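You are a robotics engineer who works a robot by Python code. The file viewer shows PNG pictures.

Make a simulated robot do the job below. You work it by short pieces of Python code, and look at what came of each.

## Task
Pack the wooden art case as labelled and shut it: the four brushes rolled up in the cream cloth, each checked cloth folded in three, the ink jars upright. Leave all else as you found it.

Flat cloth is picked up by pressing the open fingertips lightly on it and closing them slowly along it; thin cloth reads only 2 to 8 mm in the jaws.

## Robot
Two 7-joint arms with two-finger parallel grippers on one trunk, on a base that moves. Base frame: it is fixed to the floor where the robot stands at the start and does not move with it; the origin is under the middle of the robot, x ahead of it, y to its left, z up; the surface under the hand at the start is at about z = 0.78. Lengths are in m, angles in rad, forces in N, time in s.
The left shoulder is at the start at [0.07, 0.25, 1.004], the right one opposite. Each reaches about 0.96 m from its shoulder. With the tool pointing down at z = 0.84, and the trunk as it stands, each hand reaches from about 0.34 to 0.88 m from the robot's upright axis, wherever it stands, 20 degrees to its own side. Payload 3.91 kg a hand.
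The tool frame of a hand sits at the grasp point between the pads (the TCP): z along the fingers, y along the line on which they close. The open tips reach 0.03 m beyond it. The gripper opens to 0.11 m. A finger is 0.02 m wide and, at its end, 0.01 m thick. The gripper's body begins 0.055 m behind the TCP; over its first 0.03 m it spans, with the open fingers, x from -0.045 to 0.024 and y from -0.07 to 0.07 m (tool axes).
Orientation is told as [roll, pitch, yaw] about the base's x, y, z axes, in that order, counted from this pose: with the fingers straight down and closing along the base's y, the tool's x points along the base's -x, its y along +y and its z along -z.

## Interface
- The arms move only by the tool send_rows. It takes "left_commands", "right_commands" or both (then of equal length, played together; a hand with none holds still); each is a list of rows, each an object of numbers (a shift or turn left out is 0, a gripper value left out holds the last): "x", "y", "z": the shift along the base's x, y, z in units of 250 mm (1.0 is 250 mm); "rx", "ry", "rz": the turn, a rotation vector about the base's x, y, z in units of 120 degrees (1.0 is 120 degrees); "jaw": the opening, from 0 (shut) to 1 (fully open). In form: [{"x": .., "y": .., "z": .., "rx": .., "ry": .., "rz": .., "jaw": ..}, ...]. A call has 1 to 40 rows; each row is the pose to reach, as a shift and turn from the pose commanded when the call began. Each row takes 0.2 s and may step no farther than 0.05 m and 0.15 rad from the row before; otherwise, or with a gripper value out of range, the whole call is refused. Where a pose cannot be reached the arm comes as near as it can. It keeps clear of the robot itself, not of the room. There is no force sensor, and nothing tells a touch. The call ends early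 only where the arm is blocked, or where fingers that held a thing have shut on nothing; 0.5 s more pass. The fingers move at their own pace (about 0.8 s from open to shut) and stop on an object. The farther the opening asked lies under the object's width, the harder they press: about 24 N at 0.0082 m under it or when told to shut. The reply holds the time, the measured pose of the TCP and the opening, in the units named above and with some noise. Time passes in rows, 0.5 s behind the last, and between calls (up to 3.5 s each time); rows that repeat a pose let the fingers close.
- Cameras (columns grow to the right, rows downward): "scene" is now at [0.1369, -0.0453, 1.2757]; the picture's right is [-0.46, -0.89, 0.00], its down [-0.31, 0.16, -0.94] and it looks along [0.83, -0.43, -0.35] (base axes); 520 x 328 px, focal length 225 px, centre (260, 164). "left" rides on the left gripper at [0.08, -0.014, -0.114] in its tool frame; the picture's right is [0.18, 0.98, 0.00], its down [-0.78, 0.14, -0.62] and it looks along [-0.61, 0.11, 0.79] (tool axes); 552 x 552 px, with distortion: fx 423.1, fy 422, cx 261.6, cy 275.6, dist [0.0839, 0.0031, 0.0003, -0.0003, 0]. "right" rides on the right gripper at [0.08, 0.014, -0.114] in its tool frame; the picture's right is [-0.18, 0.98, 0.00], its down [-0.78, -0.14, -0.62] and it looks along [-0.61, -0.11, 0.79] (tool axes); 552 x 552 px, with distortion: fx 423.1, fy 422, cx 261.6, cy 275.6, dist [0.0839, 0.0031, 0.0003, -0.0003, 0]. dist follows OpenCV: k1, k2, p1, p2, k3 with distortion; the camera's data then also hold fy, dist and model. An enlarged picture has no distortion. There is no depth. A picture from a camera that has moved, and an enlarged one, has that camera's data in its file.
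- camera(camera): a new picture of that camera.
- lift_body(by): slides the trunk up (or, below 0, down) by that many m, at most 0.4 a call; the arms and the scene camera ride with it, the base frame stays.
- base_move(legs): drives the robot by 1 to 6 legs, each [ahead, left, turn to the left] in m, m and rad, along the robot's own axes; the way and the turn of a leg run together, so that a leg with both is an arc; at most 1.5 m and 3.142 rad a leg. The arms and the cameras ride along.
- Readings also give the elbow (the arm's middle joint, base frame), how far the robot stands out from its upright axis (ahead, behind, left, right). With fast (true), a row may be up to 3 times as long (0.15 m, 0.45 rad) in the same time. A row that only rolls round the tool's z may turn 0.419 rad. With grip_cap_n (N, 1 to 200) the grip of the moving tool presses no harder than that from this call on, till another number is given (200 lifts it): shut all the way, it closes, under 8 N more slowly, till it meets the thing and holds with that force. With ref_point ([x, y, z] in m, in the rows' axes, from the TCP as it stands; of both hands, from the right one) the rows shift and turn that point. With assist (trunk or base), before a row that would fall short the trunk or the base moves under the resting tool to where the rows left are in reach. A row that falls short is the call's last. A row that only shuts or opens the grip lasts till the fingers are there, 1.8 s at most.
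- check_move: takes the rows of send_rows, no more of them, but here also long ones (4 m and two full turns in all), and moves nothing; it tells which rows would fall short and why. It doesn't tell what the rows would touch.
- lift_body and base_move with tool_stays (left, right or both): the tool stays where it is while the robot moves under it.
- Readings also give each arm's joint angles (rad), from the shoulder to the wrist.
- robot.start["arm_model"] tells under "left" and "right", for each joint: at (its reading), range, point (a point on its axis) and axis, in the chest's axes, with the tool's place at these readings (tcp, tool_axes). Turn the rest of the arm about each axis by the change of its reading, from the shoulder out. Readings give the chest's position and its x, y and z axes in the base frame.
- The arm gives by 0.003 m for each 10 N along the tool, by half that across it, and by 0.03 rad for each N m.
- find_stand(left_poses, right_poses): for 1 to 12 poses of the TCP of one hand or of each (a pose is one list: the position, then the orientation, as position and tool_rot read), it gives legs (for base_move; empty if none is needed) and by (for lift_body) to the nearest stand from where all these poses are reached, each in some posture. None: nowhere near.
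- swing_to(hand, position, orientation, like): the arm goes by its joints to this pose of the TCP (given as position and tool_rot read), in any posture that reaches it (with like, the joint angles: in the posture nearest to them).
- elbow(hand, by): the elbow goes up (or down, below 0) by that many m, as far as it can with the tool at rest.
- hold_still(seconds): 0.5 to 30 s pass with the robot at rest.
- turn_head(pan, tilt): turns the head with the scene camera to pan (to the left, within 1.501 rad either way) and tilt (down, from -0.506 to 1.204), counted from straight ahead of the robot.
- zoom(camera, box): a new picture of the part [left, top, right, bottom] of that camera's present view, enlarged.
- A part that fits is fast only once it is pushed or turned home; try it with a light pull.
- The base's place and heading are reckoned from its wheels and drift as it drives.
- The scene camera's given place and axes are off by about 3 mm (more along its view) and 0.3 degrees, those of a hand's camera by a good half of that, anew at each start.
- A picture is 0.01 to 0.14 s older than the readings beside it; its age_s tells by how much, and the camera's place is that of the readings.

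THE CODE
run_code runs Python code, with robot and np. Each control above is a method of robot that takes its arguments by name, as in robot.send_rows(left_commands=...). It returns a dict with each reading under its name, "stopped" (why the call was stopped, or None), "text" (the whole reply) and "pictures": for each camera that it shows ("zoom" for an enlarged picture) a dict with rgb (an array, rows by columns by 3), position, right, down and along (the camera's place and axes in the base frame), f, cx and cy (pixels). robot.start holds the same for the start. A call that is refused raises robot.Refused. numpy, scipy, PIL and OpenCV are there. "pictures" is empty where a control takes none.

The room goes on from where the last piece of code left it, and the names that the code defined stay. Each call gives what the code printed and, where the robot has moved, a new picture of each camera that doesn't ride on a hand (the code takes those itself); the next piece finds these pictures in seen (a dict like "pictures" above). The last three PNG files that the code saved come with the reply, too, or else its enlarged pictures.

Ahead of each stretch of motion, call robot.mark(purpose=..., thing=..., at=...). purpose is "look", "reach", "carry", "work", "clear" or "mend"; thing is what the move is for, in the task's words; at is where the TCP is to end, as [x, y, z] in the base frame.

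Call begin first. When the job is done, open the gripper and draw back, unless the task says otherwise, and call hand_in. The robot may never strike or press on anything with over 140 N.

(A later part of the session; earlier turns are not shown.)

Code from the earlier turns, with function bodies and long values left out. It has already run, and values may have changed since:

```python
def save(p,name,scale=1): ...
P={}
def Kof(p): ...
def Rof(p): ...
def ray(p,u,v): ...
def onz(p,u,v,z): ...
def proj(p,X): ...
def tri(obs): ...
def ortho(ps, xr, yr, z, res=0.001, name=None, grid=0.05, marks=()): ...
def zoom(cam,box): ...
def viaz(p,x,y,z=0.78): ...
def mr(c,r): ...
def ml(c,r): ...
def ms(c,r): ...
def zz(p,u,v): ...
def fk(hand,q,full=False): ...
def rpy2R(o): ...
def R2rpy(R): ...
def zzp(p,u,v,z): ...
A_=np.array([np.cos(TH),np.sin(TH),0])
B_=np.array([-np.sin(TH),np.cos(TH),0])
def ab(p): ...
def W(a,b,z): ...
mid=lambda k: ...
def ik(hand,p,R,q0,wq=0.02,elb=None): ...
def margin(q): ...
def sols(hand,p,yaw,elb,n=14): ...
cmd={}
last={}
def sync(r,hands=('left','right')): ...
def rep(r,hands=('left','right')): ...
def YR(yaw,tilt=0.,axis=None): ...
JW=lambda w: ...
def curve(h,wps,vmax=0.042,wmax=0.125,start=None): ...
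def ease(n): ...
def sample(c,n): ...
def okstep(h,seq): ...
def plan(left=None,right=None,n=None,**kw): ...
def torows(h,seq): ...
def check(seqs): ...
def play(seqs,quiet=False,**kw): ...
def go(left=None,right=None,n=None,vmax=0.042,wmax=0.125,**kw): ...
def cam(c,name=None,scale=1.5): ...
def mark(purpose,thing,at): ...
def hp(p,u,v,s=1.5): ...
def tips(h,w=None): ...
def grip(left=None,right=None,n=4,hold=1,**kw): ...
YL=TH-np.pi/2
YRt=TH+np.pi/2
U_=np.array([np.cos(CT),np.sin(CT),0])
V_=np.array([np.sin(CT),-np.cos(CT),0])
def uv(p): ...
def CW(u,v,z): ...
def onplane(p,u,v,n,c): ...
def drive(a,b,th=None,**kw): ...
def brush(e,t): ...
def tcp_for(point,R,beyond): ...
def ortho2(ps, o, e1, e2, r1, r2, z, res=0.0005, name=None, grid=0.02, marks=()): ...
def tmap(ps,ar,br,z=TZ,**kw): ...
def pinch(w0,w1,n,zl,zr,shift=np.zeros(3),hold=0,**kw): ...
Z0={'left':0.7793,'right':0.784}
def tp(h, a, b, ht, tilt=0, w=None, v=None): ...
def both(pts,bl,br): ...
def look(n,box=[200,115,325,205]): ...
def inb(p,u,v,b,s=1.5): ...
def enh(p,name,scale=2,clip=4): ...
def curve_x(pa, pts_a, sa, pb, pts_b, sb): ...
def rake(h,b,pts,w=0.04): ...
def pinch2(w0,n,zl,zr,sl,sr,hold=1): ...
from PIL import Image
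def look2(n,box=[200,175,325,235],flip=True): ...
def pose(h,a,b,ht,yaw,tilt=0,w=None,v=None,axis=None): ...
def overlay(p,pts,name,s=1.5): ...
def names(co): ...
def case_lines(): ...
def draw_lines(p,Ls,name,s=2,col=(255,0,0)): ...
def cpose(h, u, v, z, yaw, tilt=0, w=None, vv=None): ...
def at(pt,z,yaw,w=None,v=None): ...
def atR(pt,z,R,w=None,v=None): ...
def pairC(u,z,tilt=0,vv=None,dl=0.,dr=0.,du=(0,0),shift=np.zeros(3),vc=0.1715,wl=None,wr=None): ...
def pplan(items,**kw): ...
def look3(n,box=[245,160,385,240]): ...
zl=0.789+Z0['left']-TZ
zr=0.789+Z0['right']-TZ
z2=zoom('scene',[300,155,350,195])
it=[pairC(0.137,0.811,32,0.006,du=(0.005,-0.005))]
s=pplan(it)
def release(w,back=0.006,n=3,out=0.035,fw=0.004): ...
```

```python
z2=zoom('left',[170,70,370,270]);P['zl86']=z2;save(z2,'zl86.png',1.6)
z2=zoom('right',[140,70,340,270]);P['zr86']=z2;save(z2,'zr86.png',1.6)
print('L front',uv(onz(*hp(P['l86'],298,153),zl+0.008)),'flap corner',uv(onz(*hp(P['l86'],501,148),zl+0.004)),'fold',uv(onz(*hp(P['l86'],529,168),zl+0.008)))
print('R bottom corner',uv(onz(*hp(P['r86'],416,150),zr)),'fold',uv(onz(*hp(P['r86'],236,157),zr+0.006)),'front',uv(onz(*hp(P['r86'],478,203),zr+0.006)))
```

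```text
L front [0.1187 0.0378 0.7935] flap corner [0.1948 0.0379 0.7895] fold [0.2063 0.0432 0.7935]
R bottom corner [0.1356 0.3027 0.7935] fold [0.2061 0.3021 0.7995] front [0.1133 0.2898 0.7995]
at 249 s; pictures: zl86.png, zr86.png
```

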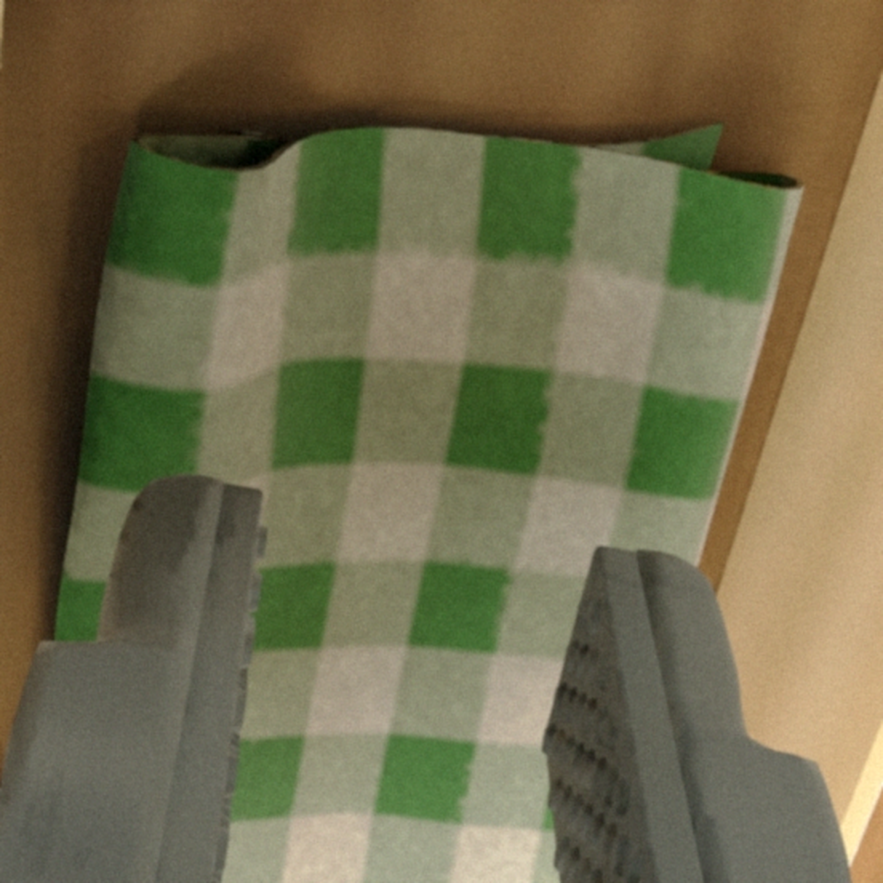

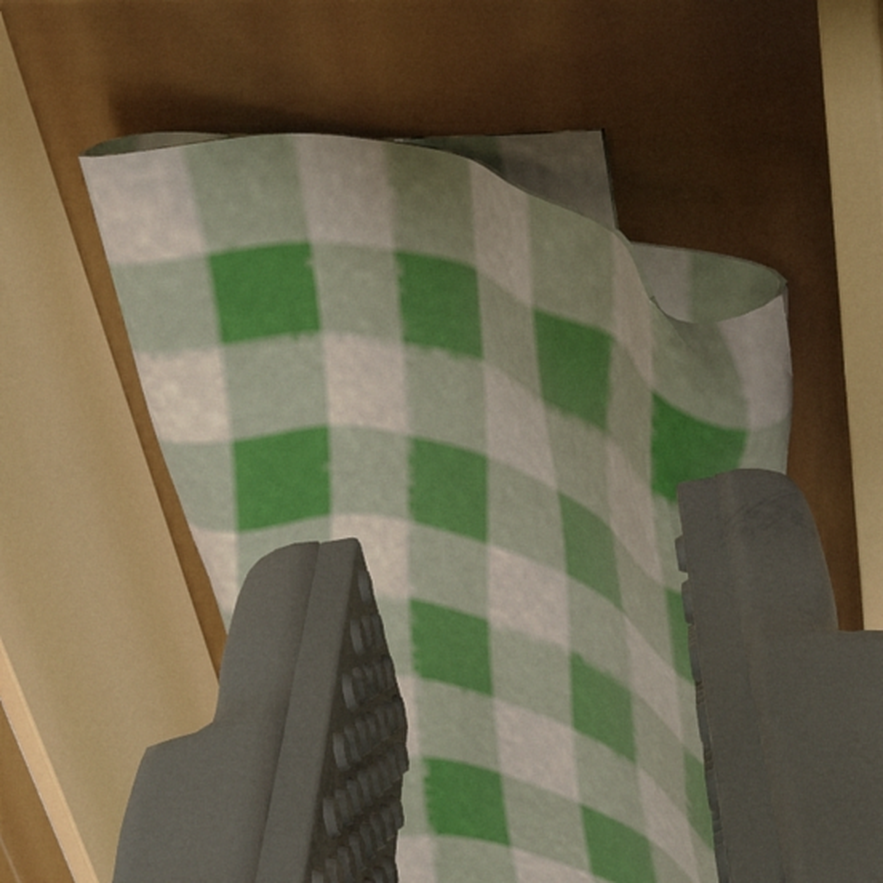

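```python
e=pairC(0.135,0.885,16,wl=0.04,wr=0.04)
L=[e[0],pose('left',0.65,-0.294,0.11,YL,0,0.047)]
Rr=[e[1],pose('right',0.65,-0.502,0.11,YRt,0,0.047)]
s=plan(L,Rr);check(s)
mark('reach','blue checked cloth',W(0.65,-0.056,0.812))
play(s)
z=zoom('scene',[265,155,365,225]);P['z87']=z;save(z,'z87.png',2)
cam('right','r87')
z=zoom('scene',[470,125,520,185]);save(z,'z87b.png',1.5)
```

```text
12 rows: every row is in reach
left [ 0.6888 -0.1873  0.9172] ab [ 0.6505 -0.2939] err [ 0.5  0.2 -0.3] rot [  0.    0.  -80.7] open 0.0462 q [ 1.34  0.53 -1.48  1.48  1.37 -1.52 -0.63] el [0.4068, 0.0561, 1.1332]
right [ 0.7212 -0.3918  0.9256] ab [ 0.6502 -0.5009] err [-0.   1.1  0.1] rot [-0.1  0.2 99. ] open 0.0469 q [ 1.38  0.34 -1.53  1.39  1.4  -1.51 -0.52] el [0.5671, -0.731, 1.1439]
t 252.4 base [0.068, -0.4407, 0.163] chest [0.0727, -0.4404, 1.2138]
at 252 s; pictures: scene, z87.png, r87.png, z87b.png
```

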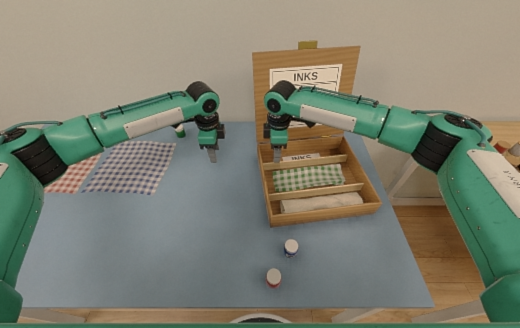

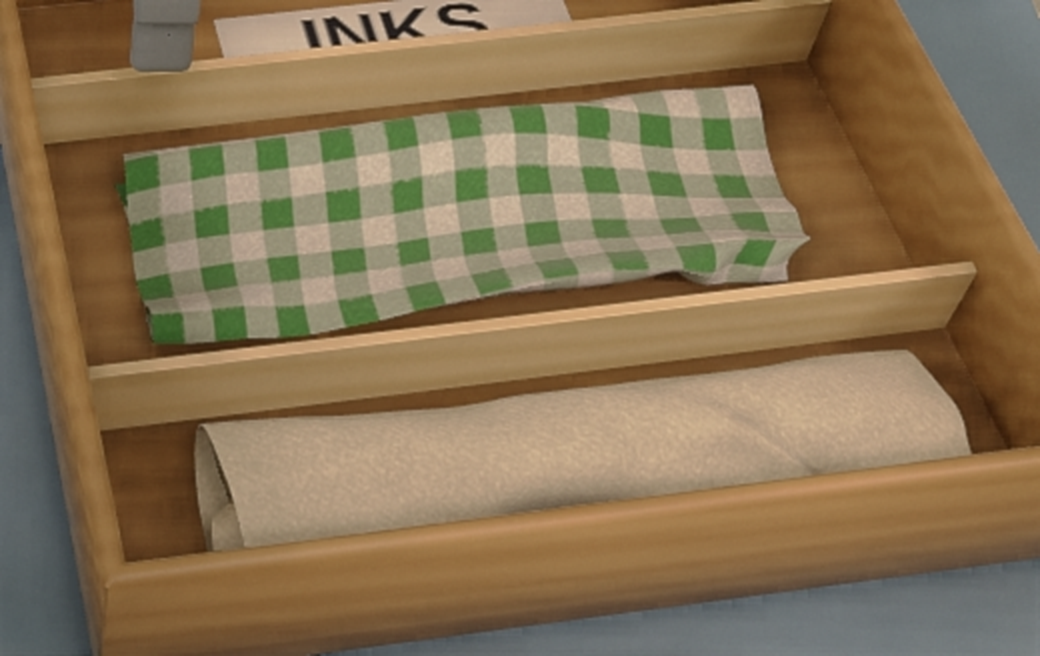

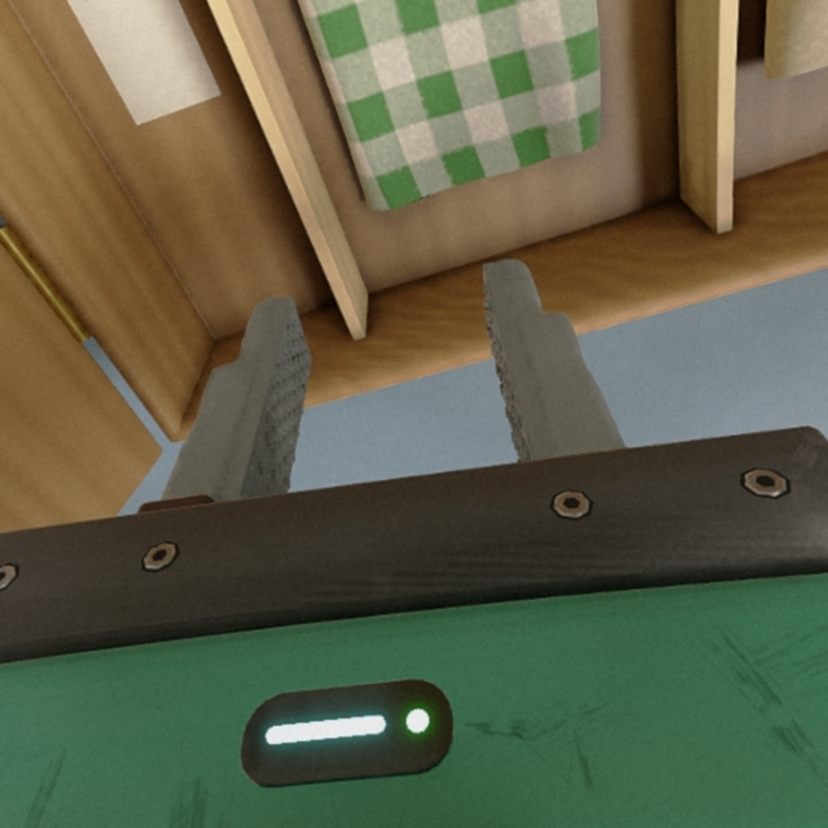

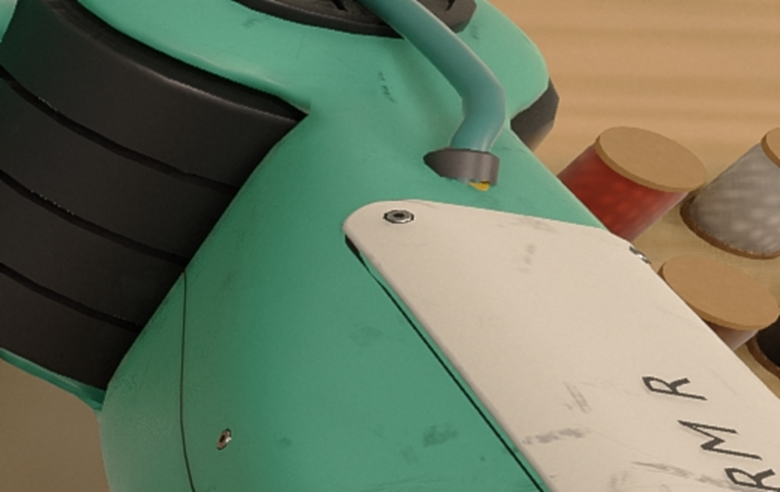

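```python
mark('reach','blue checked cloth',W(0.65,-0.056,0.812))
r=drive(0.0,0.0)
cam('left','l88');cam('right','r88')
z=zoom('scene',[180,120,320,210]);P['z88']=z;save(z,'z88.png',2)
```

```text
left [0.6259 0.2393 0.9172] ab [0.6559 0.1373] err [0. 0. 0.] rot [ -0.1   0.1 -80.9] open 0.0462 q [ 1.34  0.53 -1.48  1.48  1.37 -1.52 -0.63] el [0.3442, 0.484, 1.133]
right [0.6578 0.0346 0.9253] ab [ 0.655  -0.0699] err [0. 0. 0.] rot [-0.1  0.1 98.8] open 0.0469 q [ 1.38  0.34 -1.53  1.39  1.4  -1.51 -0.52] el [0.5021, -0.3029, 1.144]
t 255.2 base [0.0037, -0.0081, 0.16] chest [0.0091, -0.0119, 1.2137]
leg [ 0.003  0.446 -0.004] base ab [ 0.0024 -0.0086]
at 255 s; pictures: scene, l88.png, r88.png, z88.png
```

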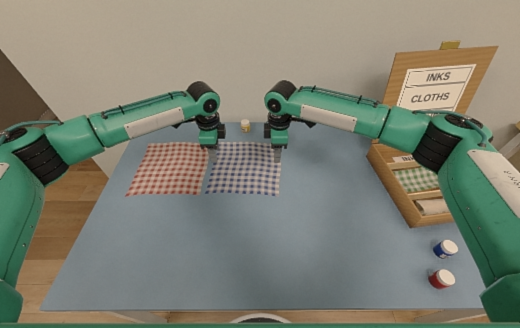

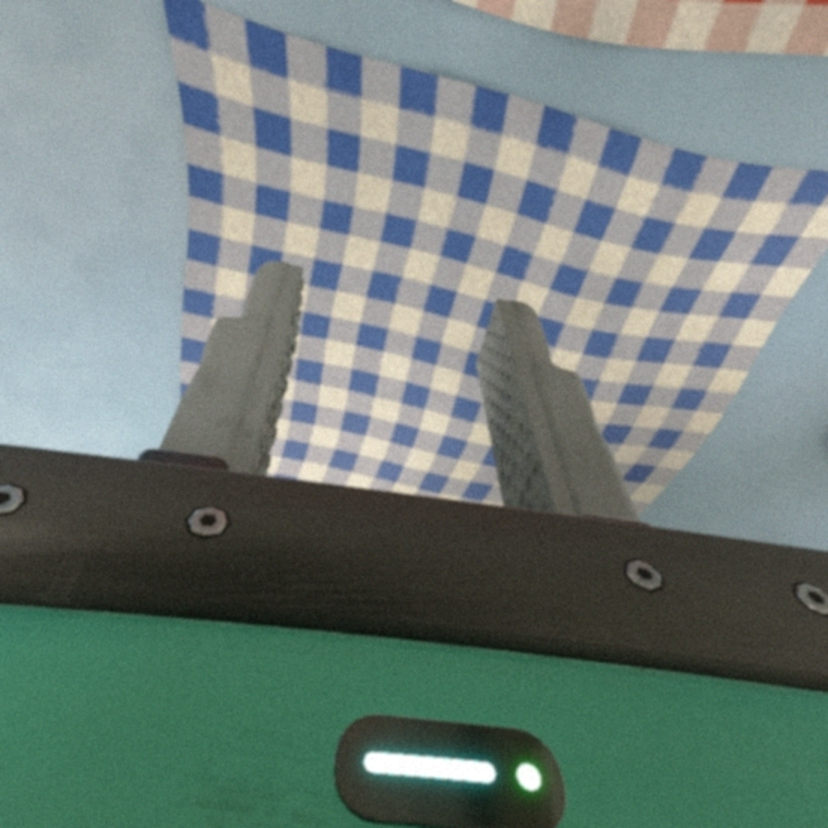

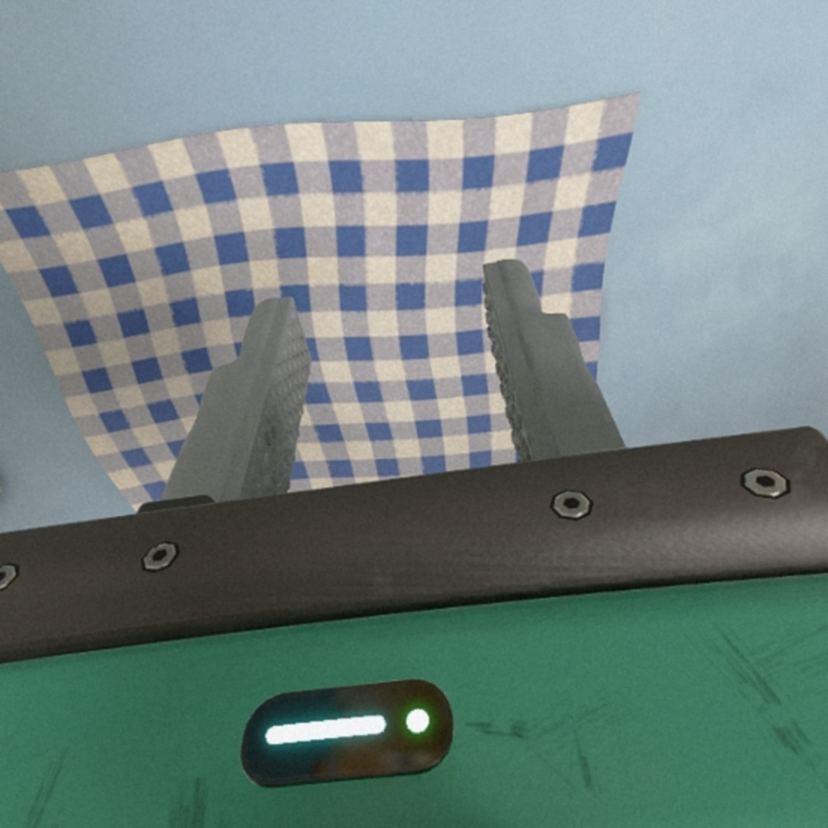

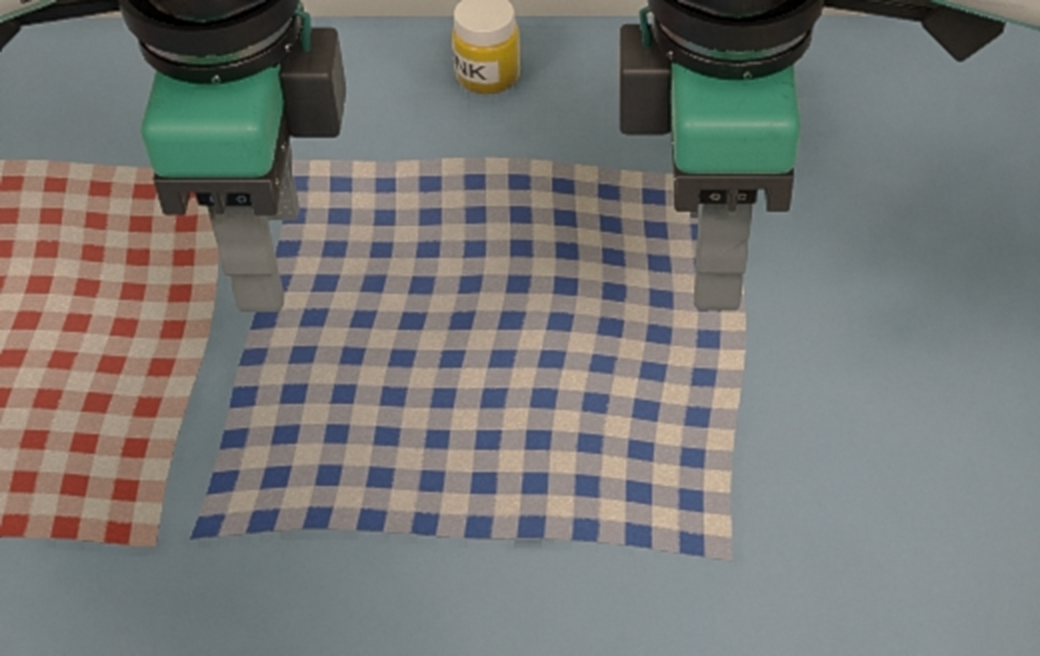

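```python
gl=onz(*hp(P['l88'],413,146),0.7795);gr=onz(*hp(P['r88'],412,190),0.7855)
print(ab(gl),ab(gr),np.linalg.norm((gl-gr)[:2]))
for nm,q in [('c1',(186,20)),('c7',(418,91)),('c17',(747,182))]: print('L',nm,ab(onz(*hp(P['l88'],*q),0.7795)))
for nm,q in [('c1',(613,151)),('c7',(412,175)),('c19',(27,221))]: print('R',nm,ab(onz(*hp(P['r88'],*q),0.7855)))
RL=YR(YL,np.radians(0.3),B_);RR=YR(YRt)
mark('reach','blue checked cloth',[gr[0],gr[1],0.813])
go(left=[atR(gl,0.832,RL,0.047,0.03),atR(gl,0.8062,RL,0.047,0.009)],right=[atR(gr,0.838,RR,0.047,0.03),atR(gr,0.8118,RR,0.047,0.009)])
def zz2(n):
    z1=zoom('left',[140,120,400,380]);P['zl%s'%n]=z1;z2=zoom('right',[130,110,390,370]);P['zr%s'%n]=z2
    Image.fromarray(np.hstack([z1['rgb'],z2['rgb']])).resize((1380,690),Image.LANCZOS).save('zz%s.png'%n)
zz2(89)
```

```text
[0.6608 0.1506] [ 0.6484 -0.0635] 0.21448498967766405
L c1 [0.5797 0.1743]
L c7 [0.659  0.1687]
L c17 [0.7884 0.1584]
R c1 [ 0.5717 -0.063 ]
R c7 [ 0.6474 -0.0691]
R c19 [ 0.8022 -0.0775]
left [0.6285 0.2541 0.8083] ab [0.6608 0.1515] err [-0.3  0.8  2.1] rot [ -0.2   0.  -80.9] open 0.0462 q [ 1.19  0.5  -1.52  1.33  1.27 -1.37 -0.71] el [0.3361, 0.471, 1.0811]
right [0.6498 0.0412 0.8145] ab [ 0.6481 -0.0621] err [-0.5  1.4  2.7] rot [ 0.   0.2 99.3] open 0.0469 q [ 1.24  0.29 -1.6   1.28  1.3  -1.36 -0.56] el [0.49, -0.285, 1.089]
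t 256.7 base [0.0037, -0.008, 0.16] chest [0.0074, -0.0106, 1.2144]
at 257 s; pictures: scene, zz89.png
```

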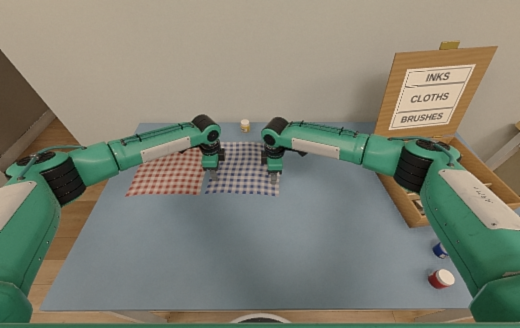

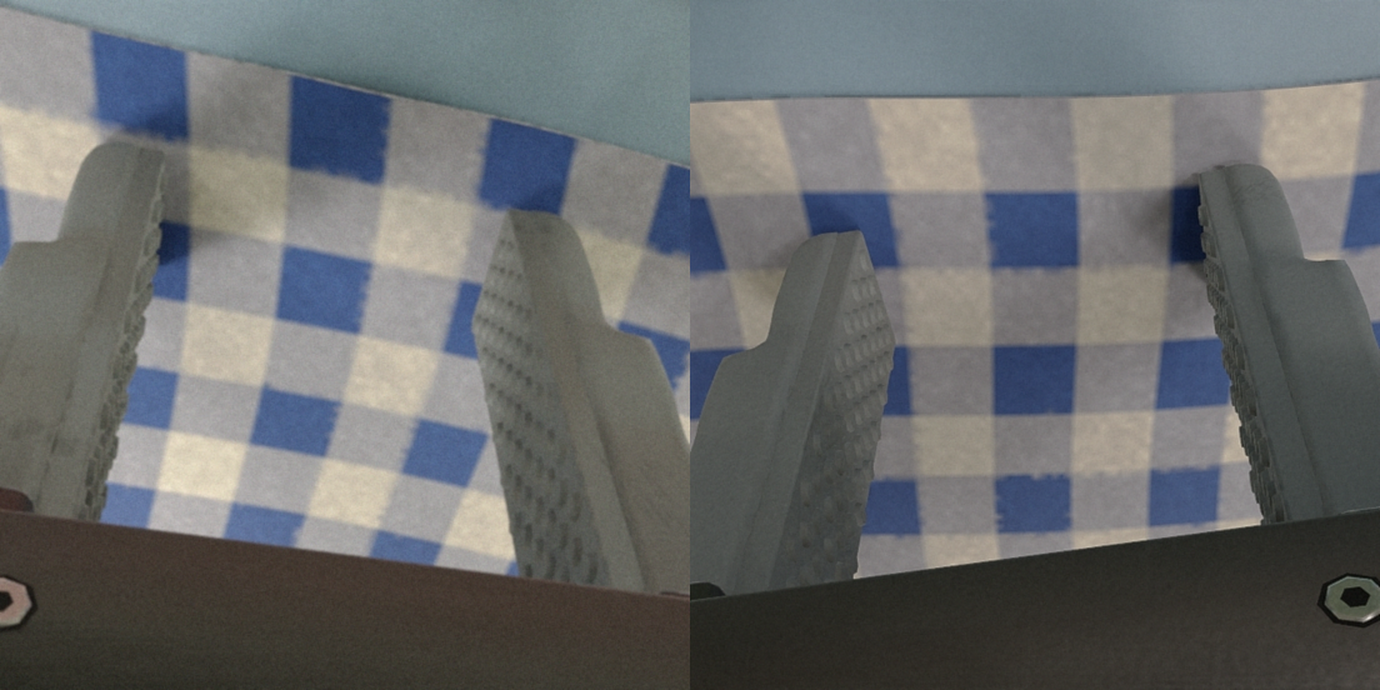

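```python
def pinch3(w0,zl,zr):
    ws=list(np.linspace(w0,0.008,10)[1:])+[0.0048,0.0015]
    seqs={}
    for h,zq in (('left',zl),('right',zr)):
        if zq is None: continue
        p_,R_,j_=cmd[h];p_=p_.copy();p_[2]=zq
        seqs[h]=[(p_,R_,JW(w)) for w in ws]
    return play(seqs)
mark('work','blue checked cloth',[gr[0],gr[1],0.813])
pinch3(0.047,0.8058,0.8118)
zz2(90)
z=zoom('scene',[180,120,320,210]);P['z90']=z;save(z,'z90.png',2)
```

```text
left [0.6284 0.2537 0.8083] ab [0.6606 0.1511] err [-0.4  0.4  2.5] rot [ -0.2  -0.1 -81. ] open 0.0023 q [ 1.19  0.5  -1.52  1.34  1.27 -1.37 -0.72] el [0.3361, 0.471, 1.0811]
right [0.6502 0.0408 0.8146] ab [ 0.6485 -0.0625] err [-0.1  1.   2.8] rot [ 0.   0.  99.2] open 0.009 q [ 1.24  0.3  -1.6   1.28  1.3  -1.36 -0.56] el [0.49, -0.2861, 1.088]
t 261.1 base [0.0037, -0.008, 0.16] chest [0.0072, -0.0107, 1.2141]
at 261 s; pictures: scene, zz90.png, z90.png
```

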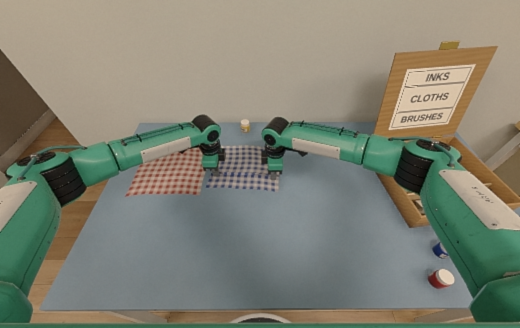

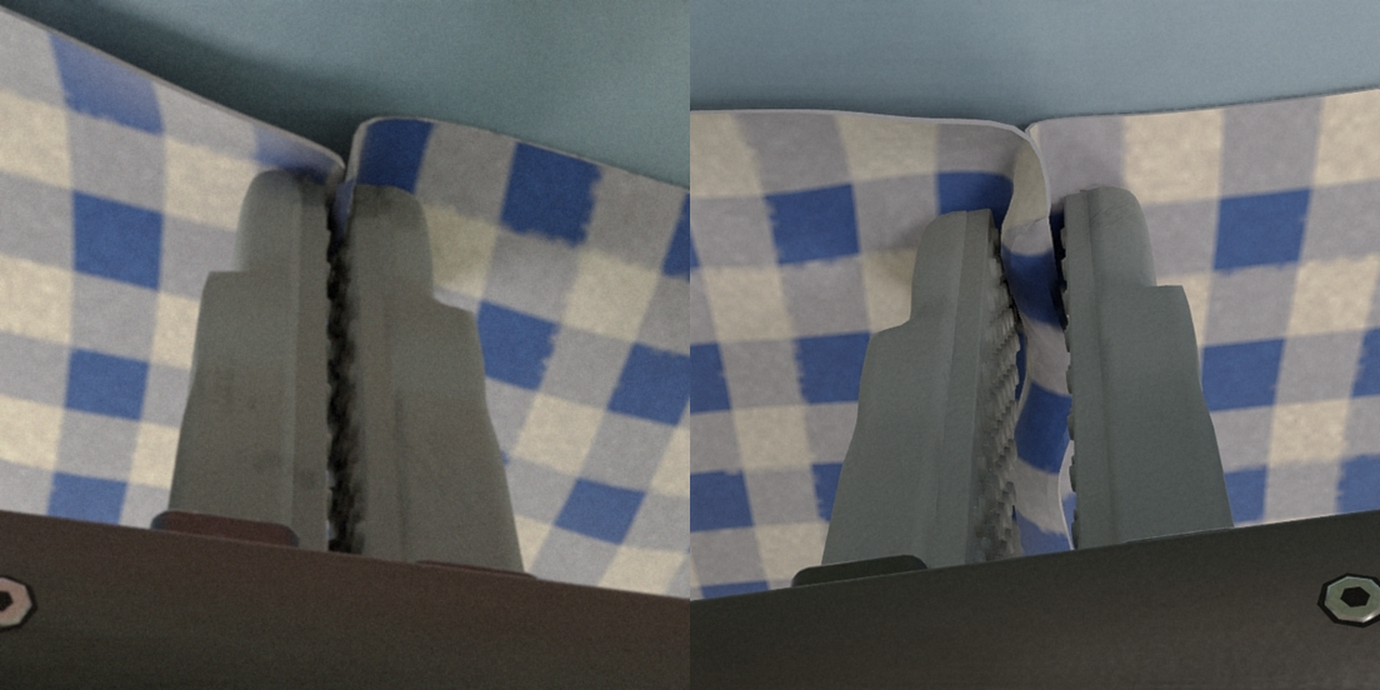

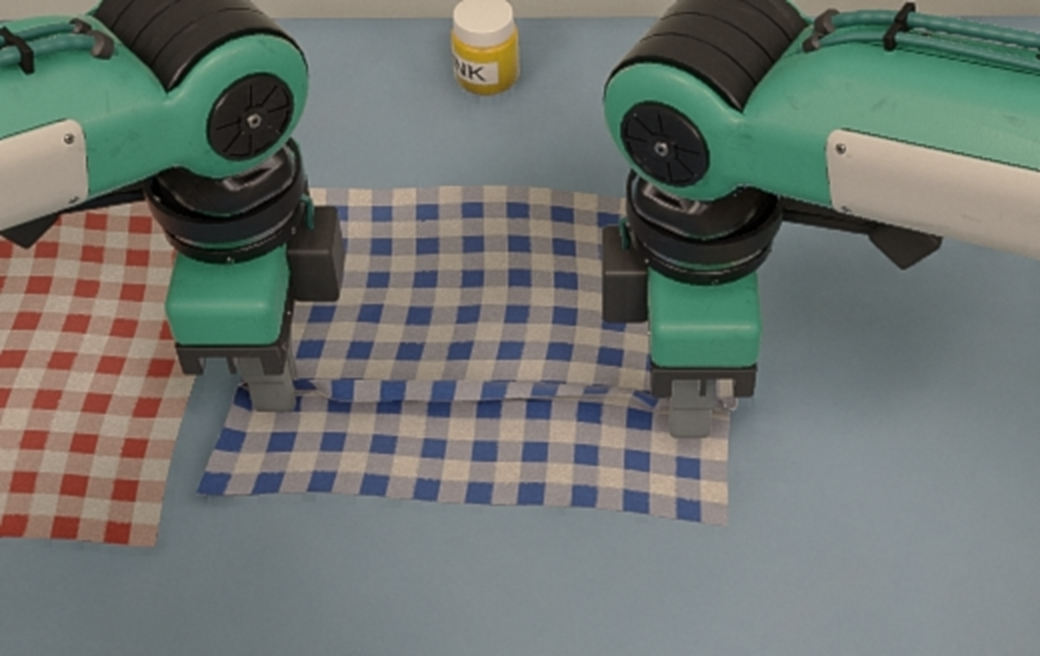

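```python
D=0.211
bnow=ab(np.array(last['robot x, y, heading']))
dlt=(0.0-bnow[0])*A_+(-0.45-bnow[1])*B_
e=pairC(0.118,1.04,shift=-dlt)
print(ab(e[0][0]),ab(e[1][0]))
al,bl_=ab(gl);ar,br2=ab(gr)
L=[pose('left',al-0.001,bl_-0.001,0.04,YL,0,None,0.012),pose('left',0.653,bl_-0.003,0.11,YL,0,None,0.022),pose('left',0.625,bl_-0.035,0.21,YL+0.04,0,None,0.028),e[0]+(0.028,)]
Rr=[pose('right',ar+0.001,br2+0.001,0.04,YRt,0,None,0.012),pose('right',0.65,br2,0.11,YRt,0,None,0.022),pose('right',0.633,br2-0.032,0.21,YRt+0.04,0,None,0.028),e[1]+(0.028,)]
s=plan(L,Rr);check(s)
for l,r in zip(s['left'],s['right']): print(ab(l[0]),round(l[0][2]-0.03-Z0['left'],3),ab(r[0]),round(r[0][2]-0.03-Z0['right'],3),round(np.linalg.norm(l[0]-r[0]+[0,0,0.008]),4))
mark('carry','blue checked cloth',CW(0.118,0.277,1.07))
play({h:q[:5] for h,q in s.items()})
zz2(91)
z=zoom('scene',[180,120,320,210]);P['z91']=z;save(z,'z91.png',2)
```

```text
[ 0.5738 -0.0839] [ 0.6039 -0.2927]
20 rows: every row is in reach
[0.661  0.1506] 0.001 [ 0.6485 -0.0633] -0.001 0.2142
[0.6608 0.1504] 0.009 [ 0.6487 -0.0629] 0.007 0.2137
[0.6605 0.1501] 0.021 [ 0.649  -0.0626] 0.019 0.2131
[0.66   0.1497] 0.036 [ 0.6493 -0.0625] 0.033 0.2125
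[0.6591 0.1493] 0.052 [ 0.6495 -0.0625] 0.049 0.2121
[0.6572 0.1489] 0.074 [ 0.6498 -0.0628] 0.069 0.2118
[0.6545 0.1481] 0.098 [ 0.65   -0.0632] 0.093 0.2114
[0.6509 0.1464] 0.123 [ 0.6498 -0.0639] 0.117 0.2104
[0.644  0.1408] 0.152 [ 0.6461 -0.0685] 0.146 0.2094
[0.6355 0.1318] 0.182 [ 0.6402 -0.0772] 0.176 0.2091
[0.6276 0.1205] 0.204 [ 0.6348 -0.0885] 0.201 0.2091
[0.6215 0.1075] 0.216 [ 0.6321 -0.1013] 0.215 0.2091
[0.6152 0.0907] 0.227 [ 0.6294 -0.1178] 0.225 0.209
[0.6085 0.0701] 0.236 [ 0.6262 -0.1383] 0.235 0.2091
[0.6016 0.0457] 0.244 [ 0.6225 -0.1626] 0.243 0.2094
[0.5945 0.018 ] 0.25 [ 0.6183 -0.1905] 0.25 0.2098
[ 0.5874 -0.013 ] 0.255 [ 0.6138 -0.2216] 0.255 0.2102
[ 0.5804 -0.0471] 0.258 [ 0.6089 -0.2558] 0.258 0.2107
[ 0.5757 -0.0726] 0.259 [ 0.6054 -0.2814] 0.259 0.2109
[ 0.5738 -0.0839] 0.259 [ 0.6039 -0.2927] 0.259 0.211
left [0.6278 0.2529 0.8601] ab [0.6599 0.1504] err [0.6 1.2 0.1] rot [ -0.3  -0.1 -81. ] open 0.0023 q [ 1.26  0.53 -1.5   1.41  1.32 -1.44 -0.68] el [0.338, 0.4821, 1.1061]
right [0.6512 0.0421 0.8645] ab [ 0.6497 -0.0614] err [-0.   1.1  0.4] rot [ 0.   0.  99.1] open 0.009 q [ 1.3   0.32 -1.56  1.34  1.33 -1.44 -0.53] el [0.4949, -0.293, 1.1099]
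t 262.7 base [0.0037, -0.008, 0.16] chest [0.0089, -0.0106, 1.2147]
at 263 s; pictures: scene, zz91.png, z91.png
```

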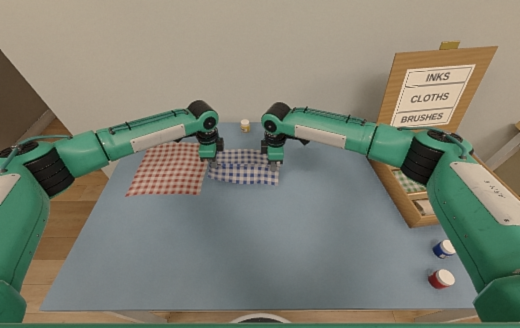

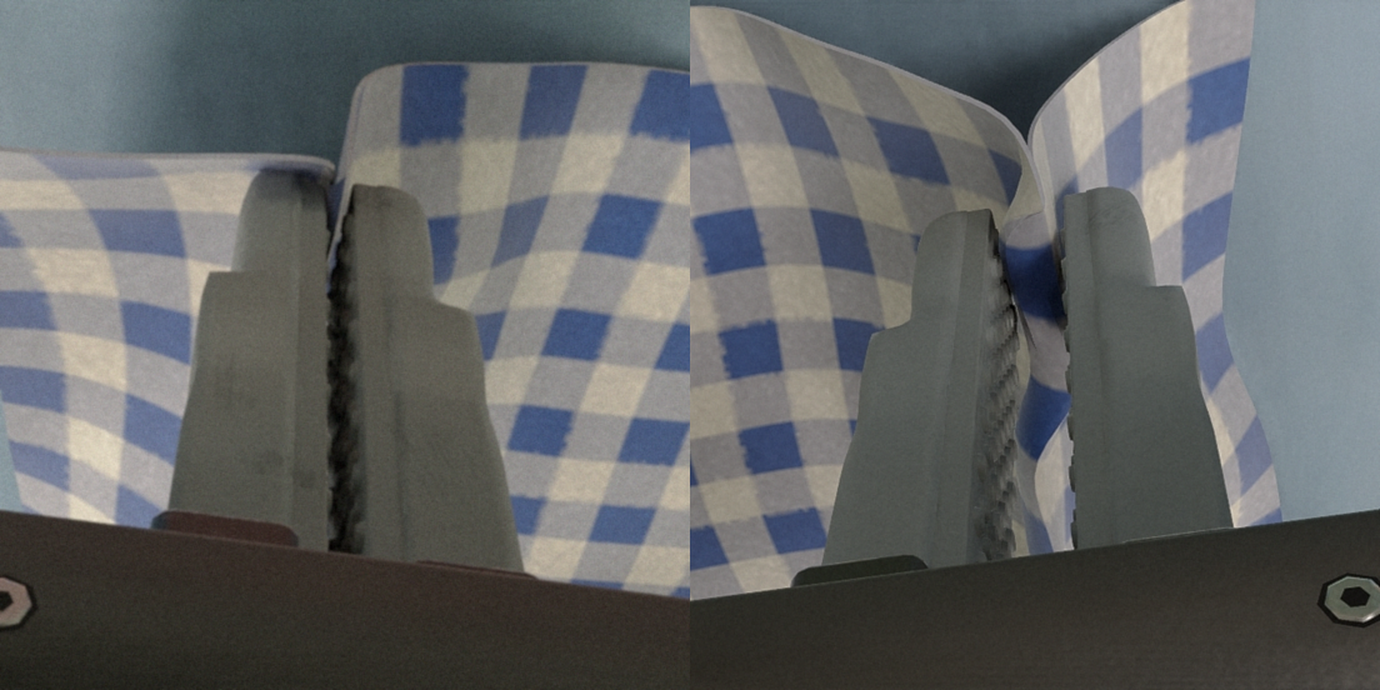

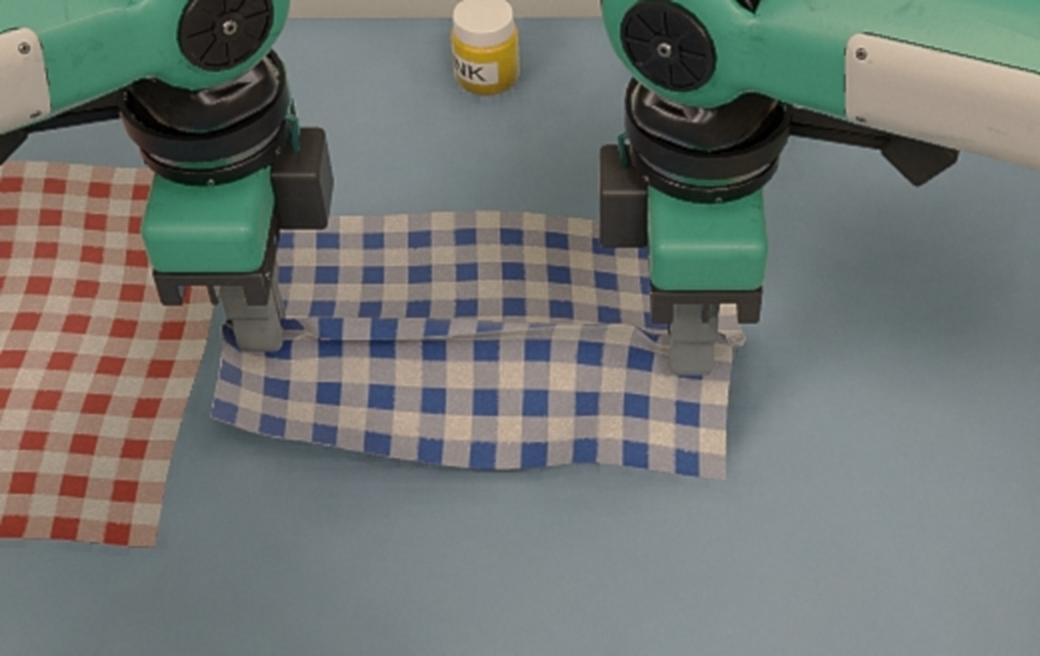

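```python
play({h:q[5:] for h,q in s.items()})
cam('left','l92');cam('right','r92')
z=zoom('scene',[245,95,375,190]);P['z92']=z;save(z,'z92.png',2)
```

```text
left [0.5797 0.0088 1.0664] ab [ 0.5738 -0.083 ] err [-0.1  0.9 -0.1] rot [  0.2  -0.1 -72.9] open 0.0023 q [ 1.54  0.14 -1.41  1.5   1.52 -1.72 -0.08] el [0.4211, 0.343, 1.2021]
right [ 0.6422 -0.1941  1.0745] ab [ 0.6034 -0.2932] err [-0.4 -0.5  0. ] rot [1.000e-01 2.000e-01 1.072e+02] open 0.009 q [ 1.57  0.87 -1.42  1.73  1.59 -1.72 -0.85] el [0.428, -0.494, 1.212]
t 267.2 base [0.0037, -0.008, 0.16] chest [0.0087, -0.0126, 1.2098]
at 268 s; pictures: scene, l92.png, r92.png, z92.png
```

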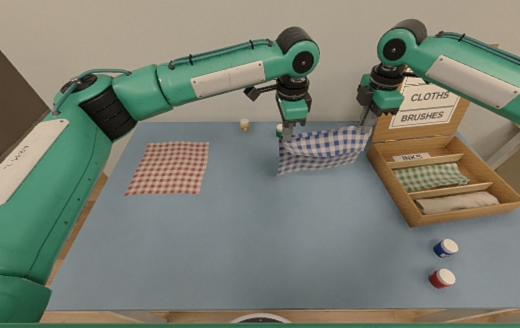

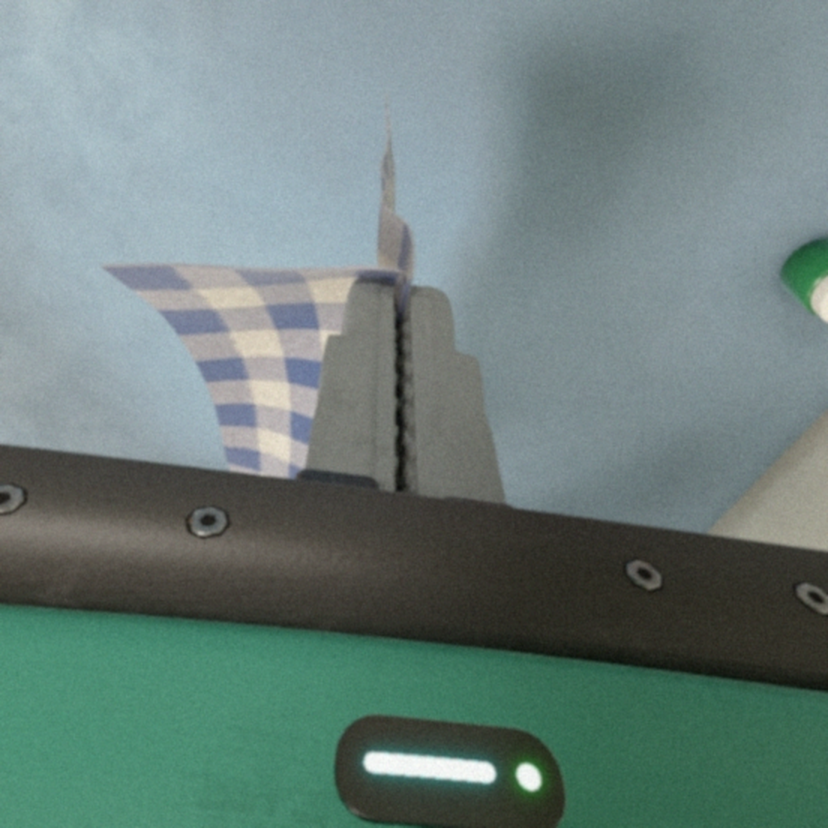

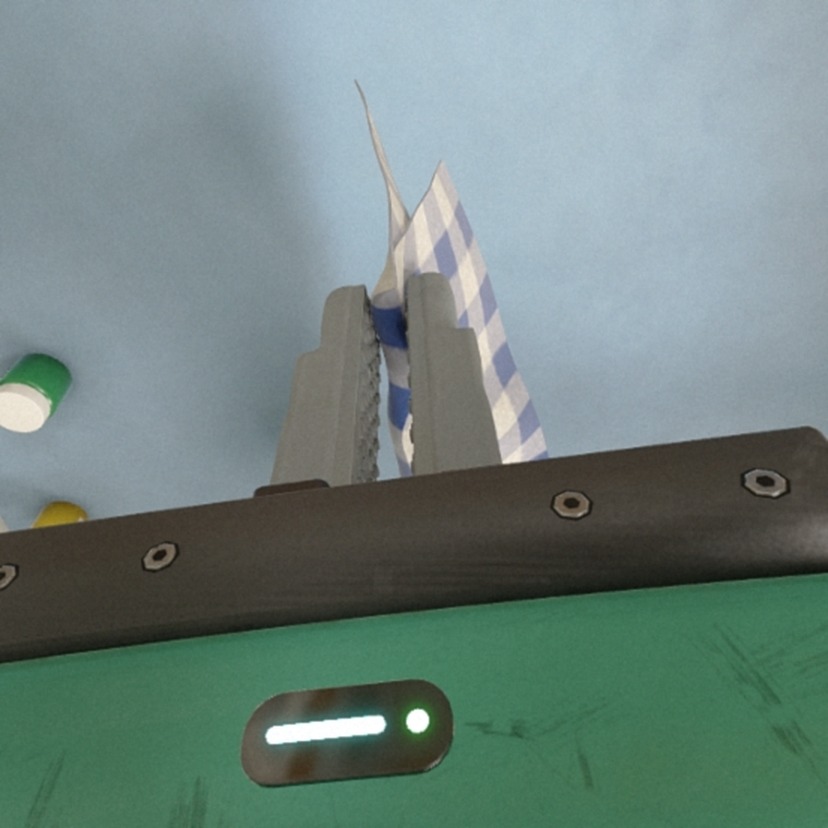

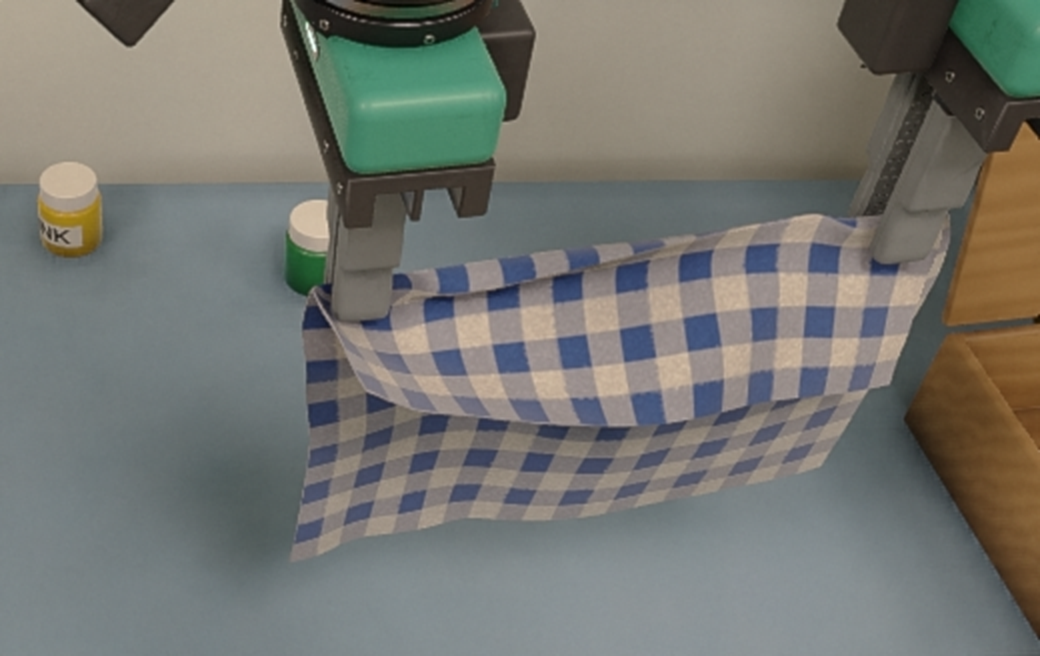

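```python
z1=zoom('left',[200,130,330,260]);save(z1,'zl92.png',1.6)
z2=zoom('scene',[274,118,310,150]);save(z2,'zs92.png',2)
z3=zoom('right',[200,130,330,260]);save(z3,'zr92.png',1.6)
zg=P['z92']
for nm,h,(u,v),(x,y) in [('L long','left',(386,100),(291,561)),('L short','left',(103,267),(308,290)),('R long','right',(356,80),(820,466)),('R short','right',(441,160),(888,385))]:
    X,res=tri([hp(P[h[0]+'92'],u,v),zz(zg,x,y)]);t=tips(h).mean(0)
    print(nm,'rel tips u,v,z',np.round([(X-t)@U_,(X-t)@V_,X[2]-t[2]],4),'z',round(X[2],4),res)
```

```text
L long rel tips u,v,z [-0.0059 -0.0179 -0.1491] z 0.8873 [0.0007 0.0007]
L short rel tips u,v,z [-0.0494 -0.032   0.0547] z 1.0911 [0.0008 0.0008]
R long rel tips u,v,z [ 0.0113  0.026  -0.1543] z 0.8902 [0.0014 0.0014]
R short rel tips u,v,z [-0.018   0.0145 -0.0685] z 0.976 [0.0009 0.0009]
at 268 s; pictures: zl92.png, zs92.png, zr92.png
```

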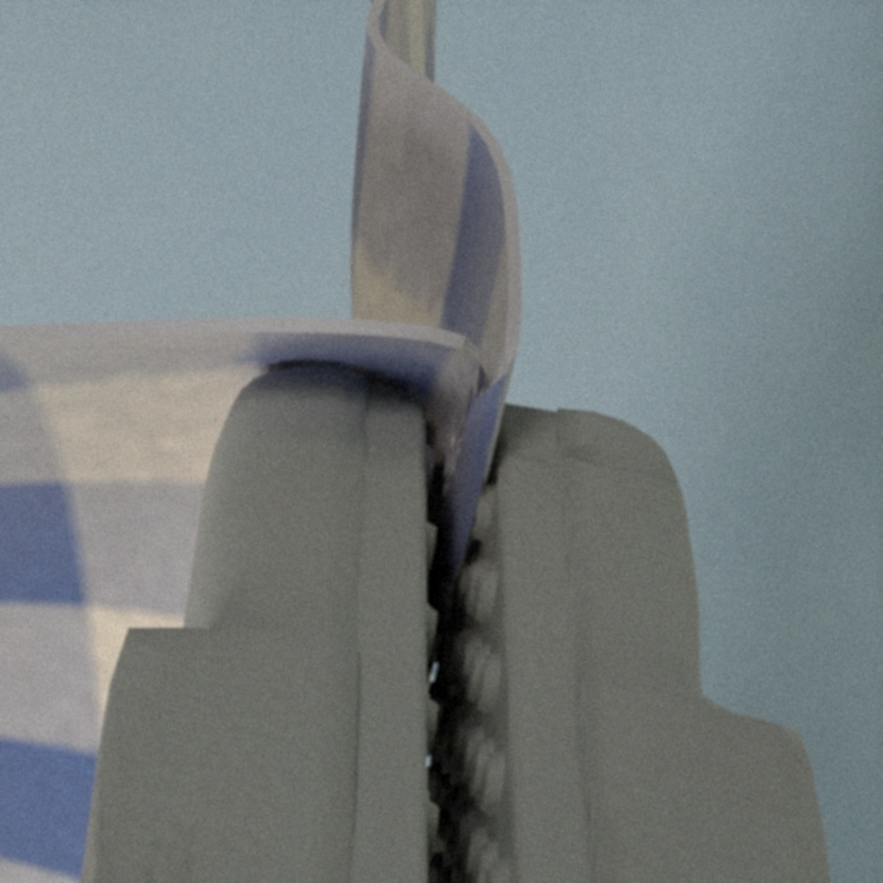

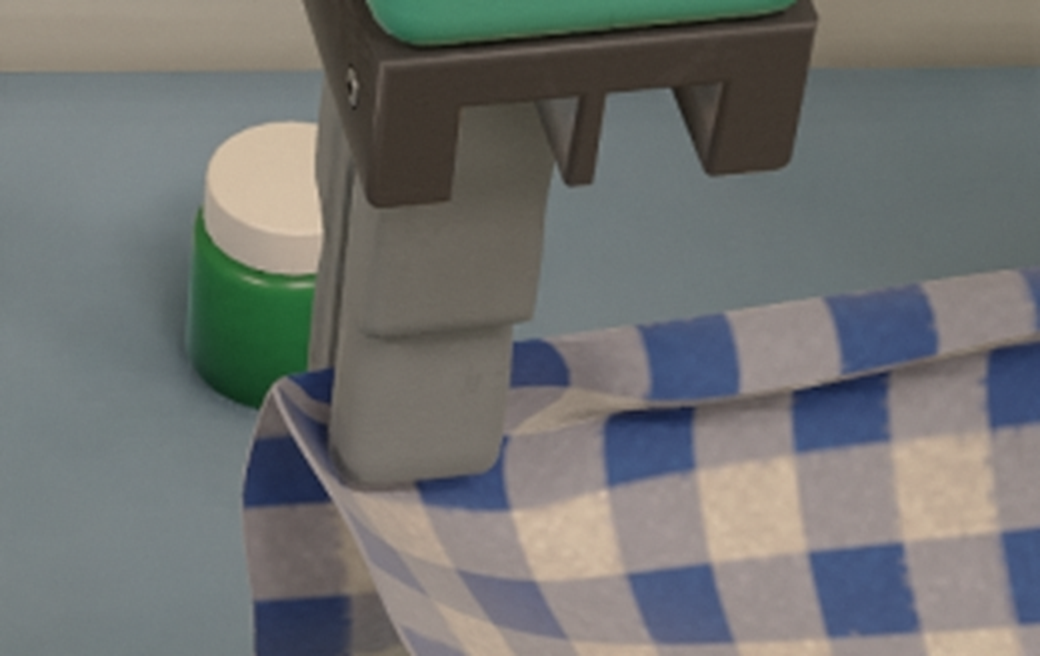

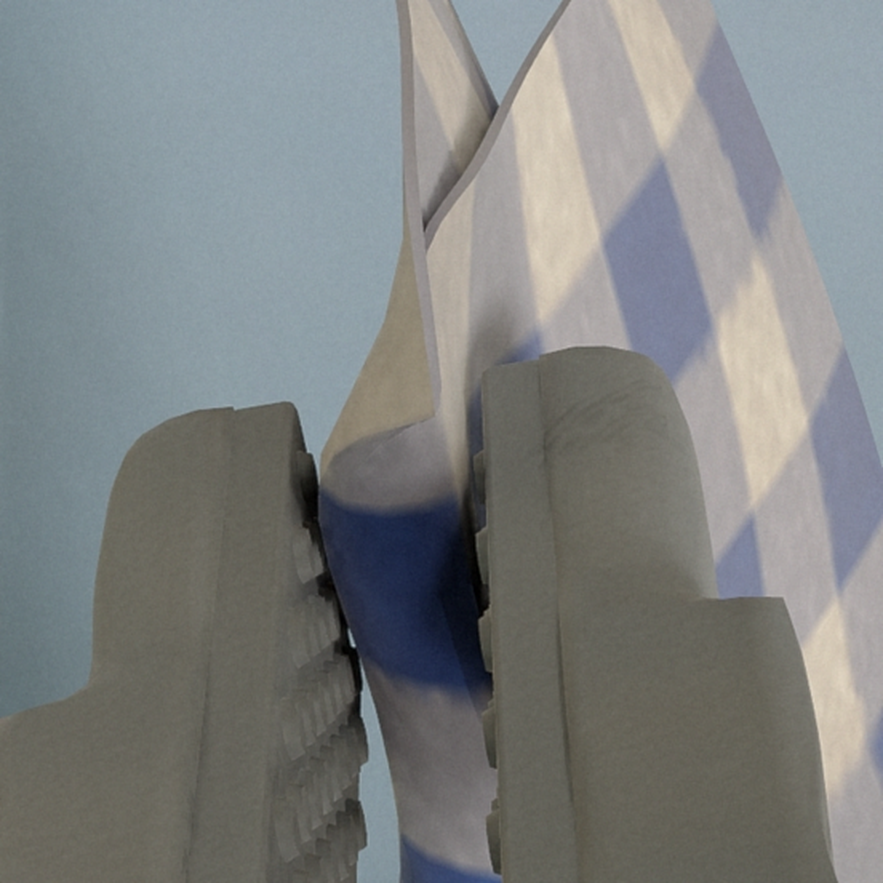

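```python
mark('carry','blue checked cloth',CW(0.118,0.277,1.07))
r=drive(0.0,-0.455)
for h in ('left','right'):
    print(h,uv(tips(h).mean(0)))
    p=cam(h);P[h[0]+'93']=p;draw_lines(p,case_lines(),h[0]+'93.png',1.5)
zc=zoom('scene',[220,110,440,250]);P['zc93']=zc;draw_lines(zc,case_lines(),'zc93.png')
```

```text
left [ 0.6559 -0.4366  1.0662] ab [ 0.5786 -0.5348] err [0. 0. 0.] rot [  0.2   0.  -72.4] open 0.0023 q [ 1.54  0.13 -1.41  1.5   1.52 -1.72 -0.08] el [0.4941, -0.1028, 1.2019]
right [ 0.7203 -0.6385  1.0742] ab [ 0.6103 -0.7444] err [0. 0. 0.] rot [1.000e-01 1.000e-01 1.077e+02] open 0.009 q [ 1.57  0.87 -1.42  1.73  1.59 -1.72 -0.85] el [0.5091, -0.939, 1.2119]
t 270.8 base [0.078, -0.4625, 0.164] chest [0.0849, -0.463, 1.2098]
leg [-0.003 -0.447 -0.001] base ab [ 0.0039 -0.469 ]
left [0.1239 0.0764 1.0362]
right [0.1252 0.2883 1.0442]
at 272 s; pictures: scene, l93.png, r93.png, zc93.png
```

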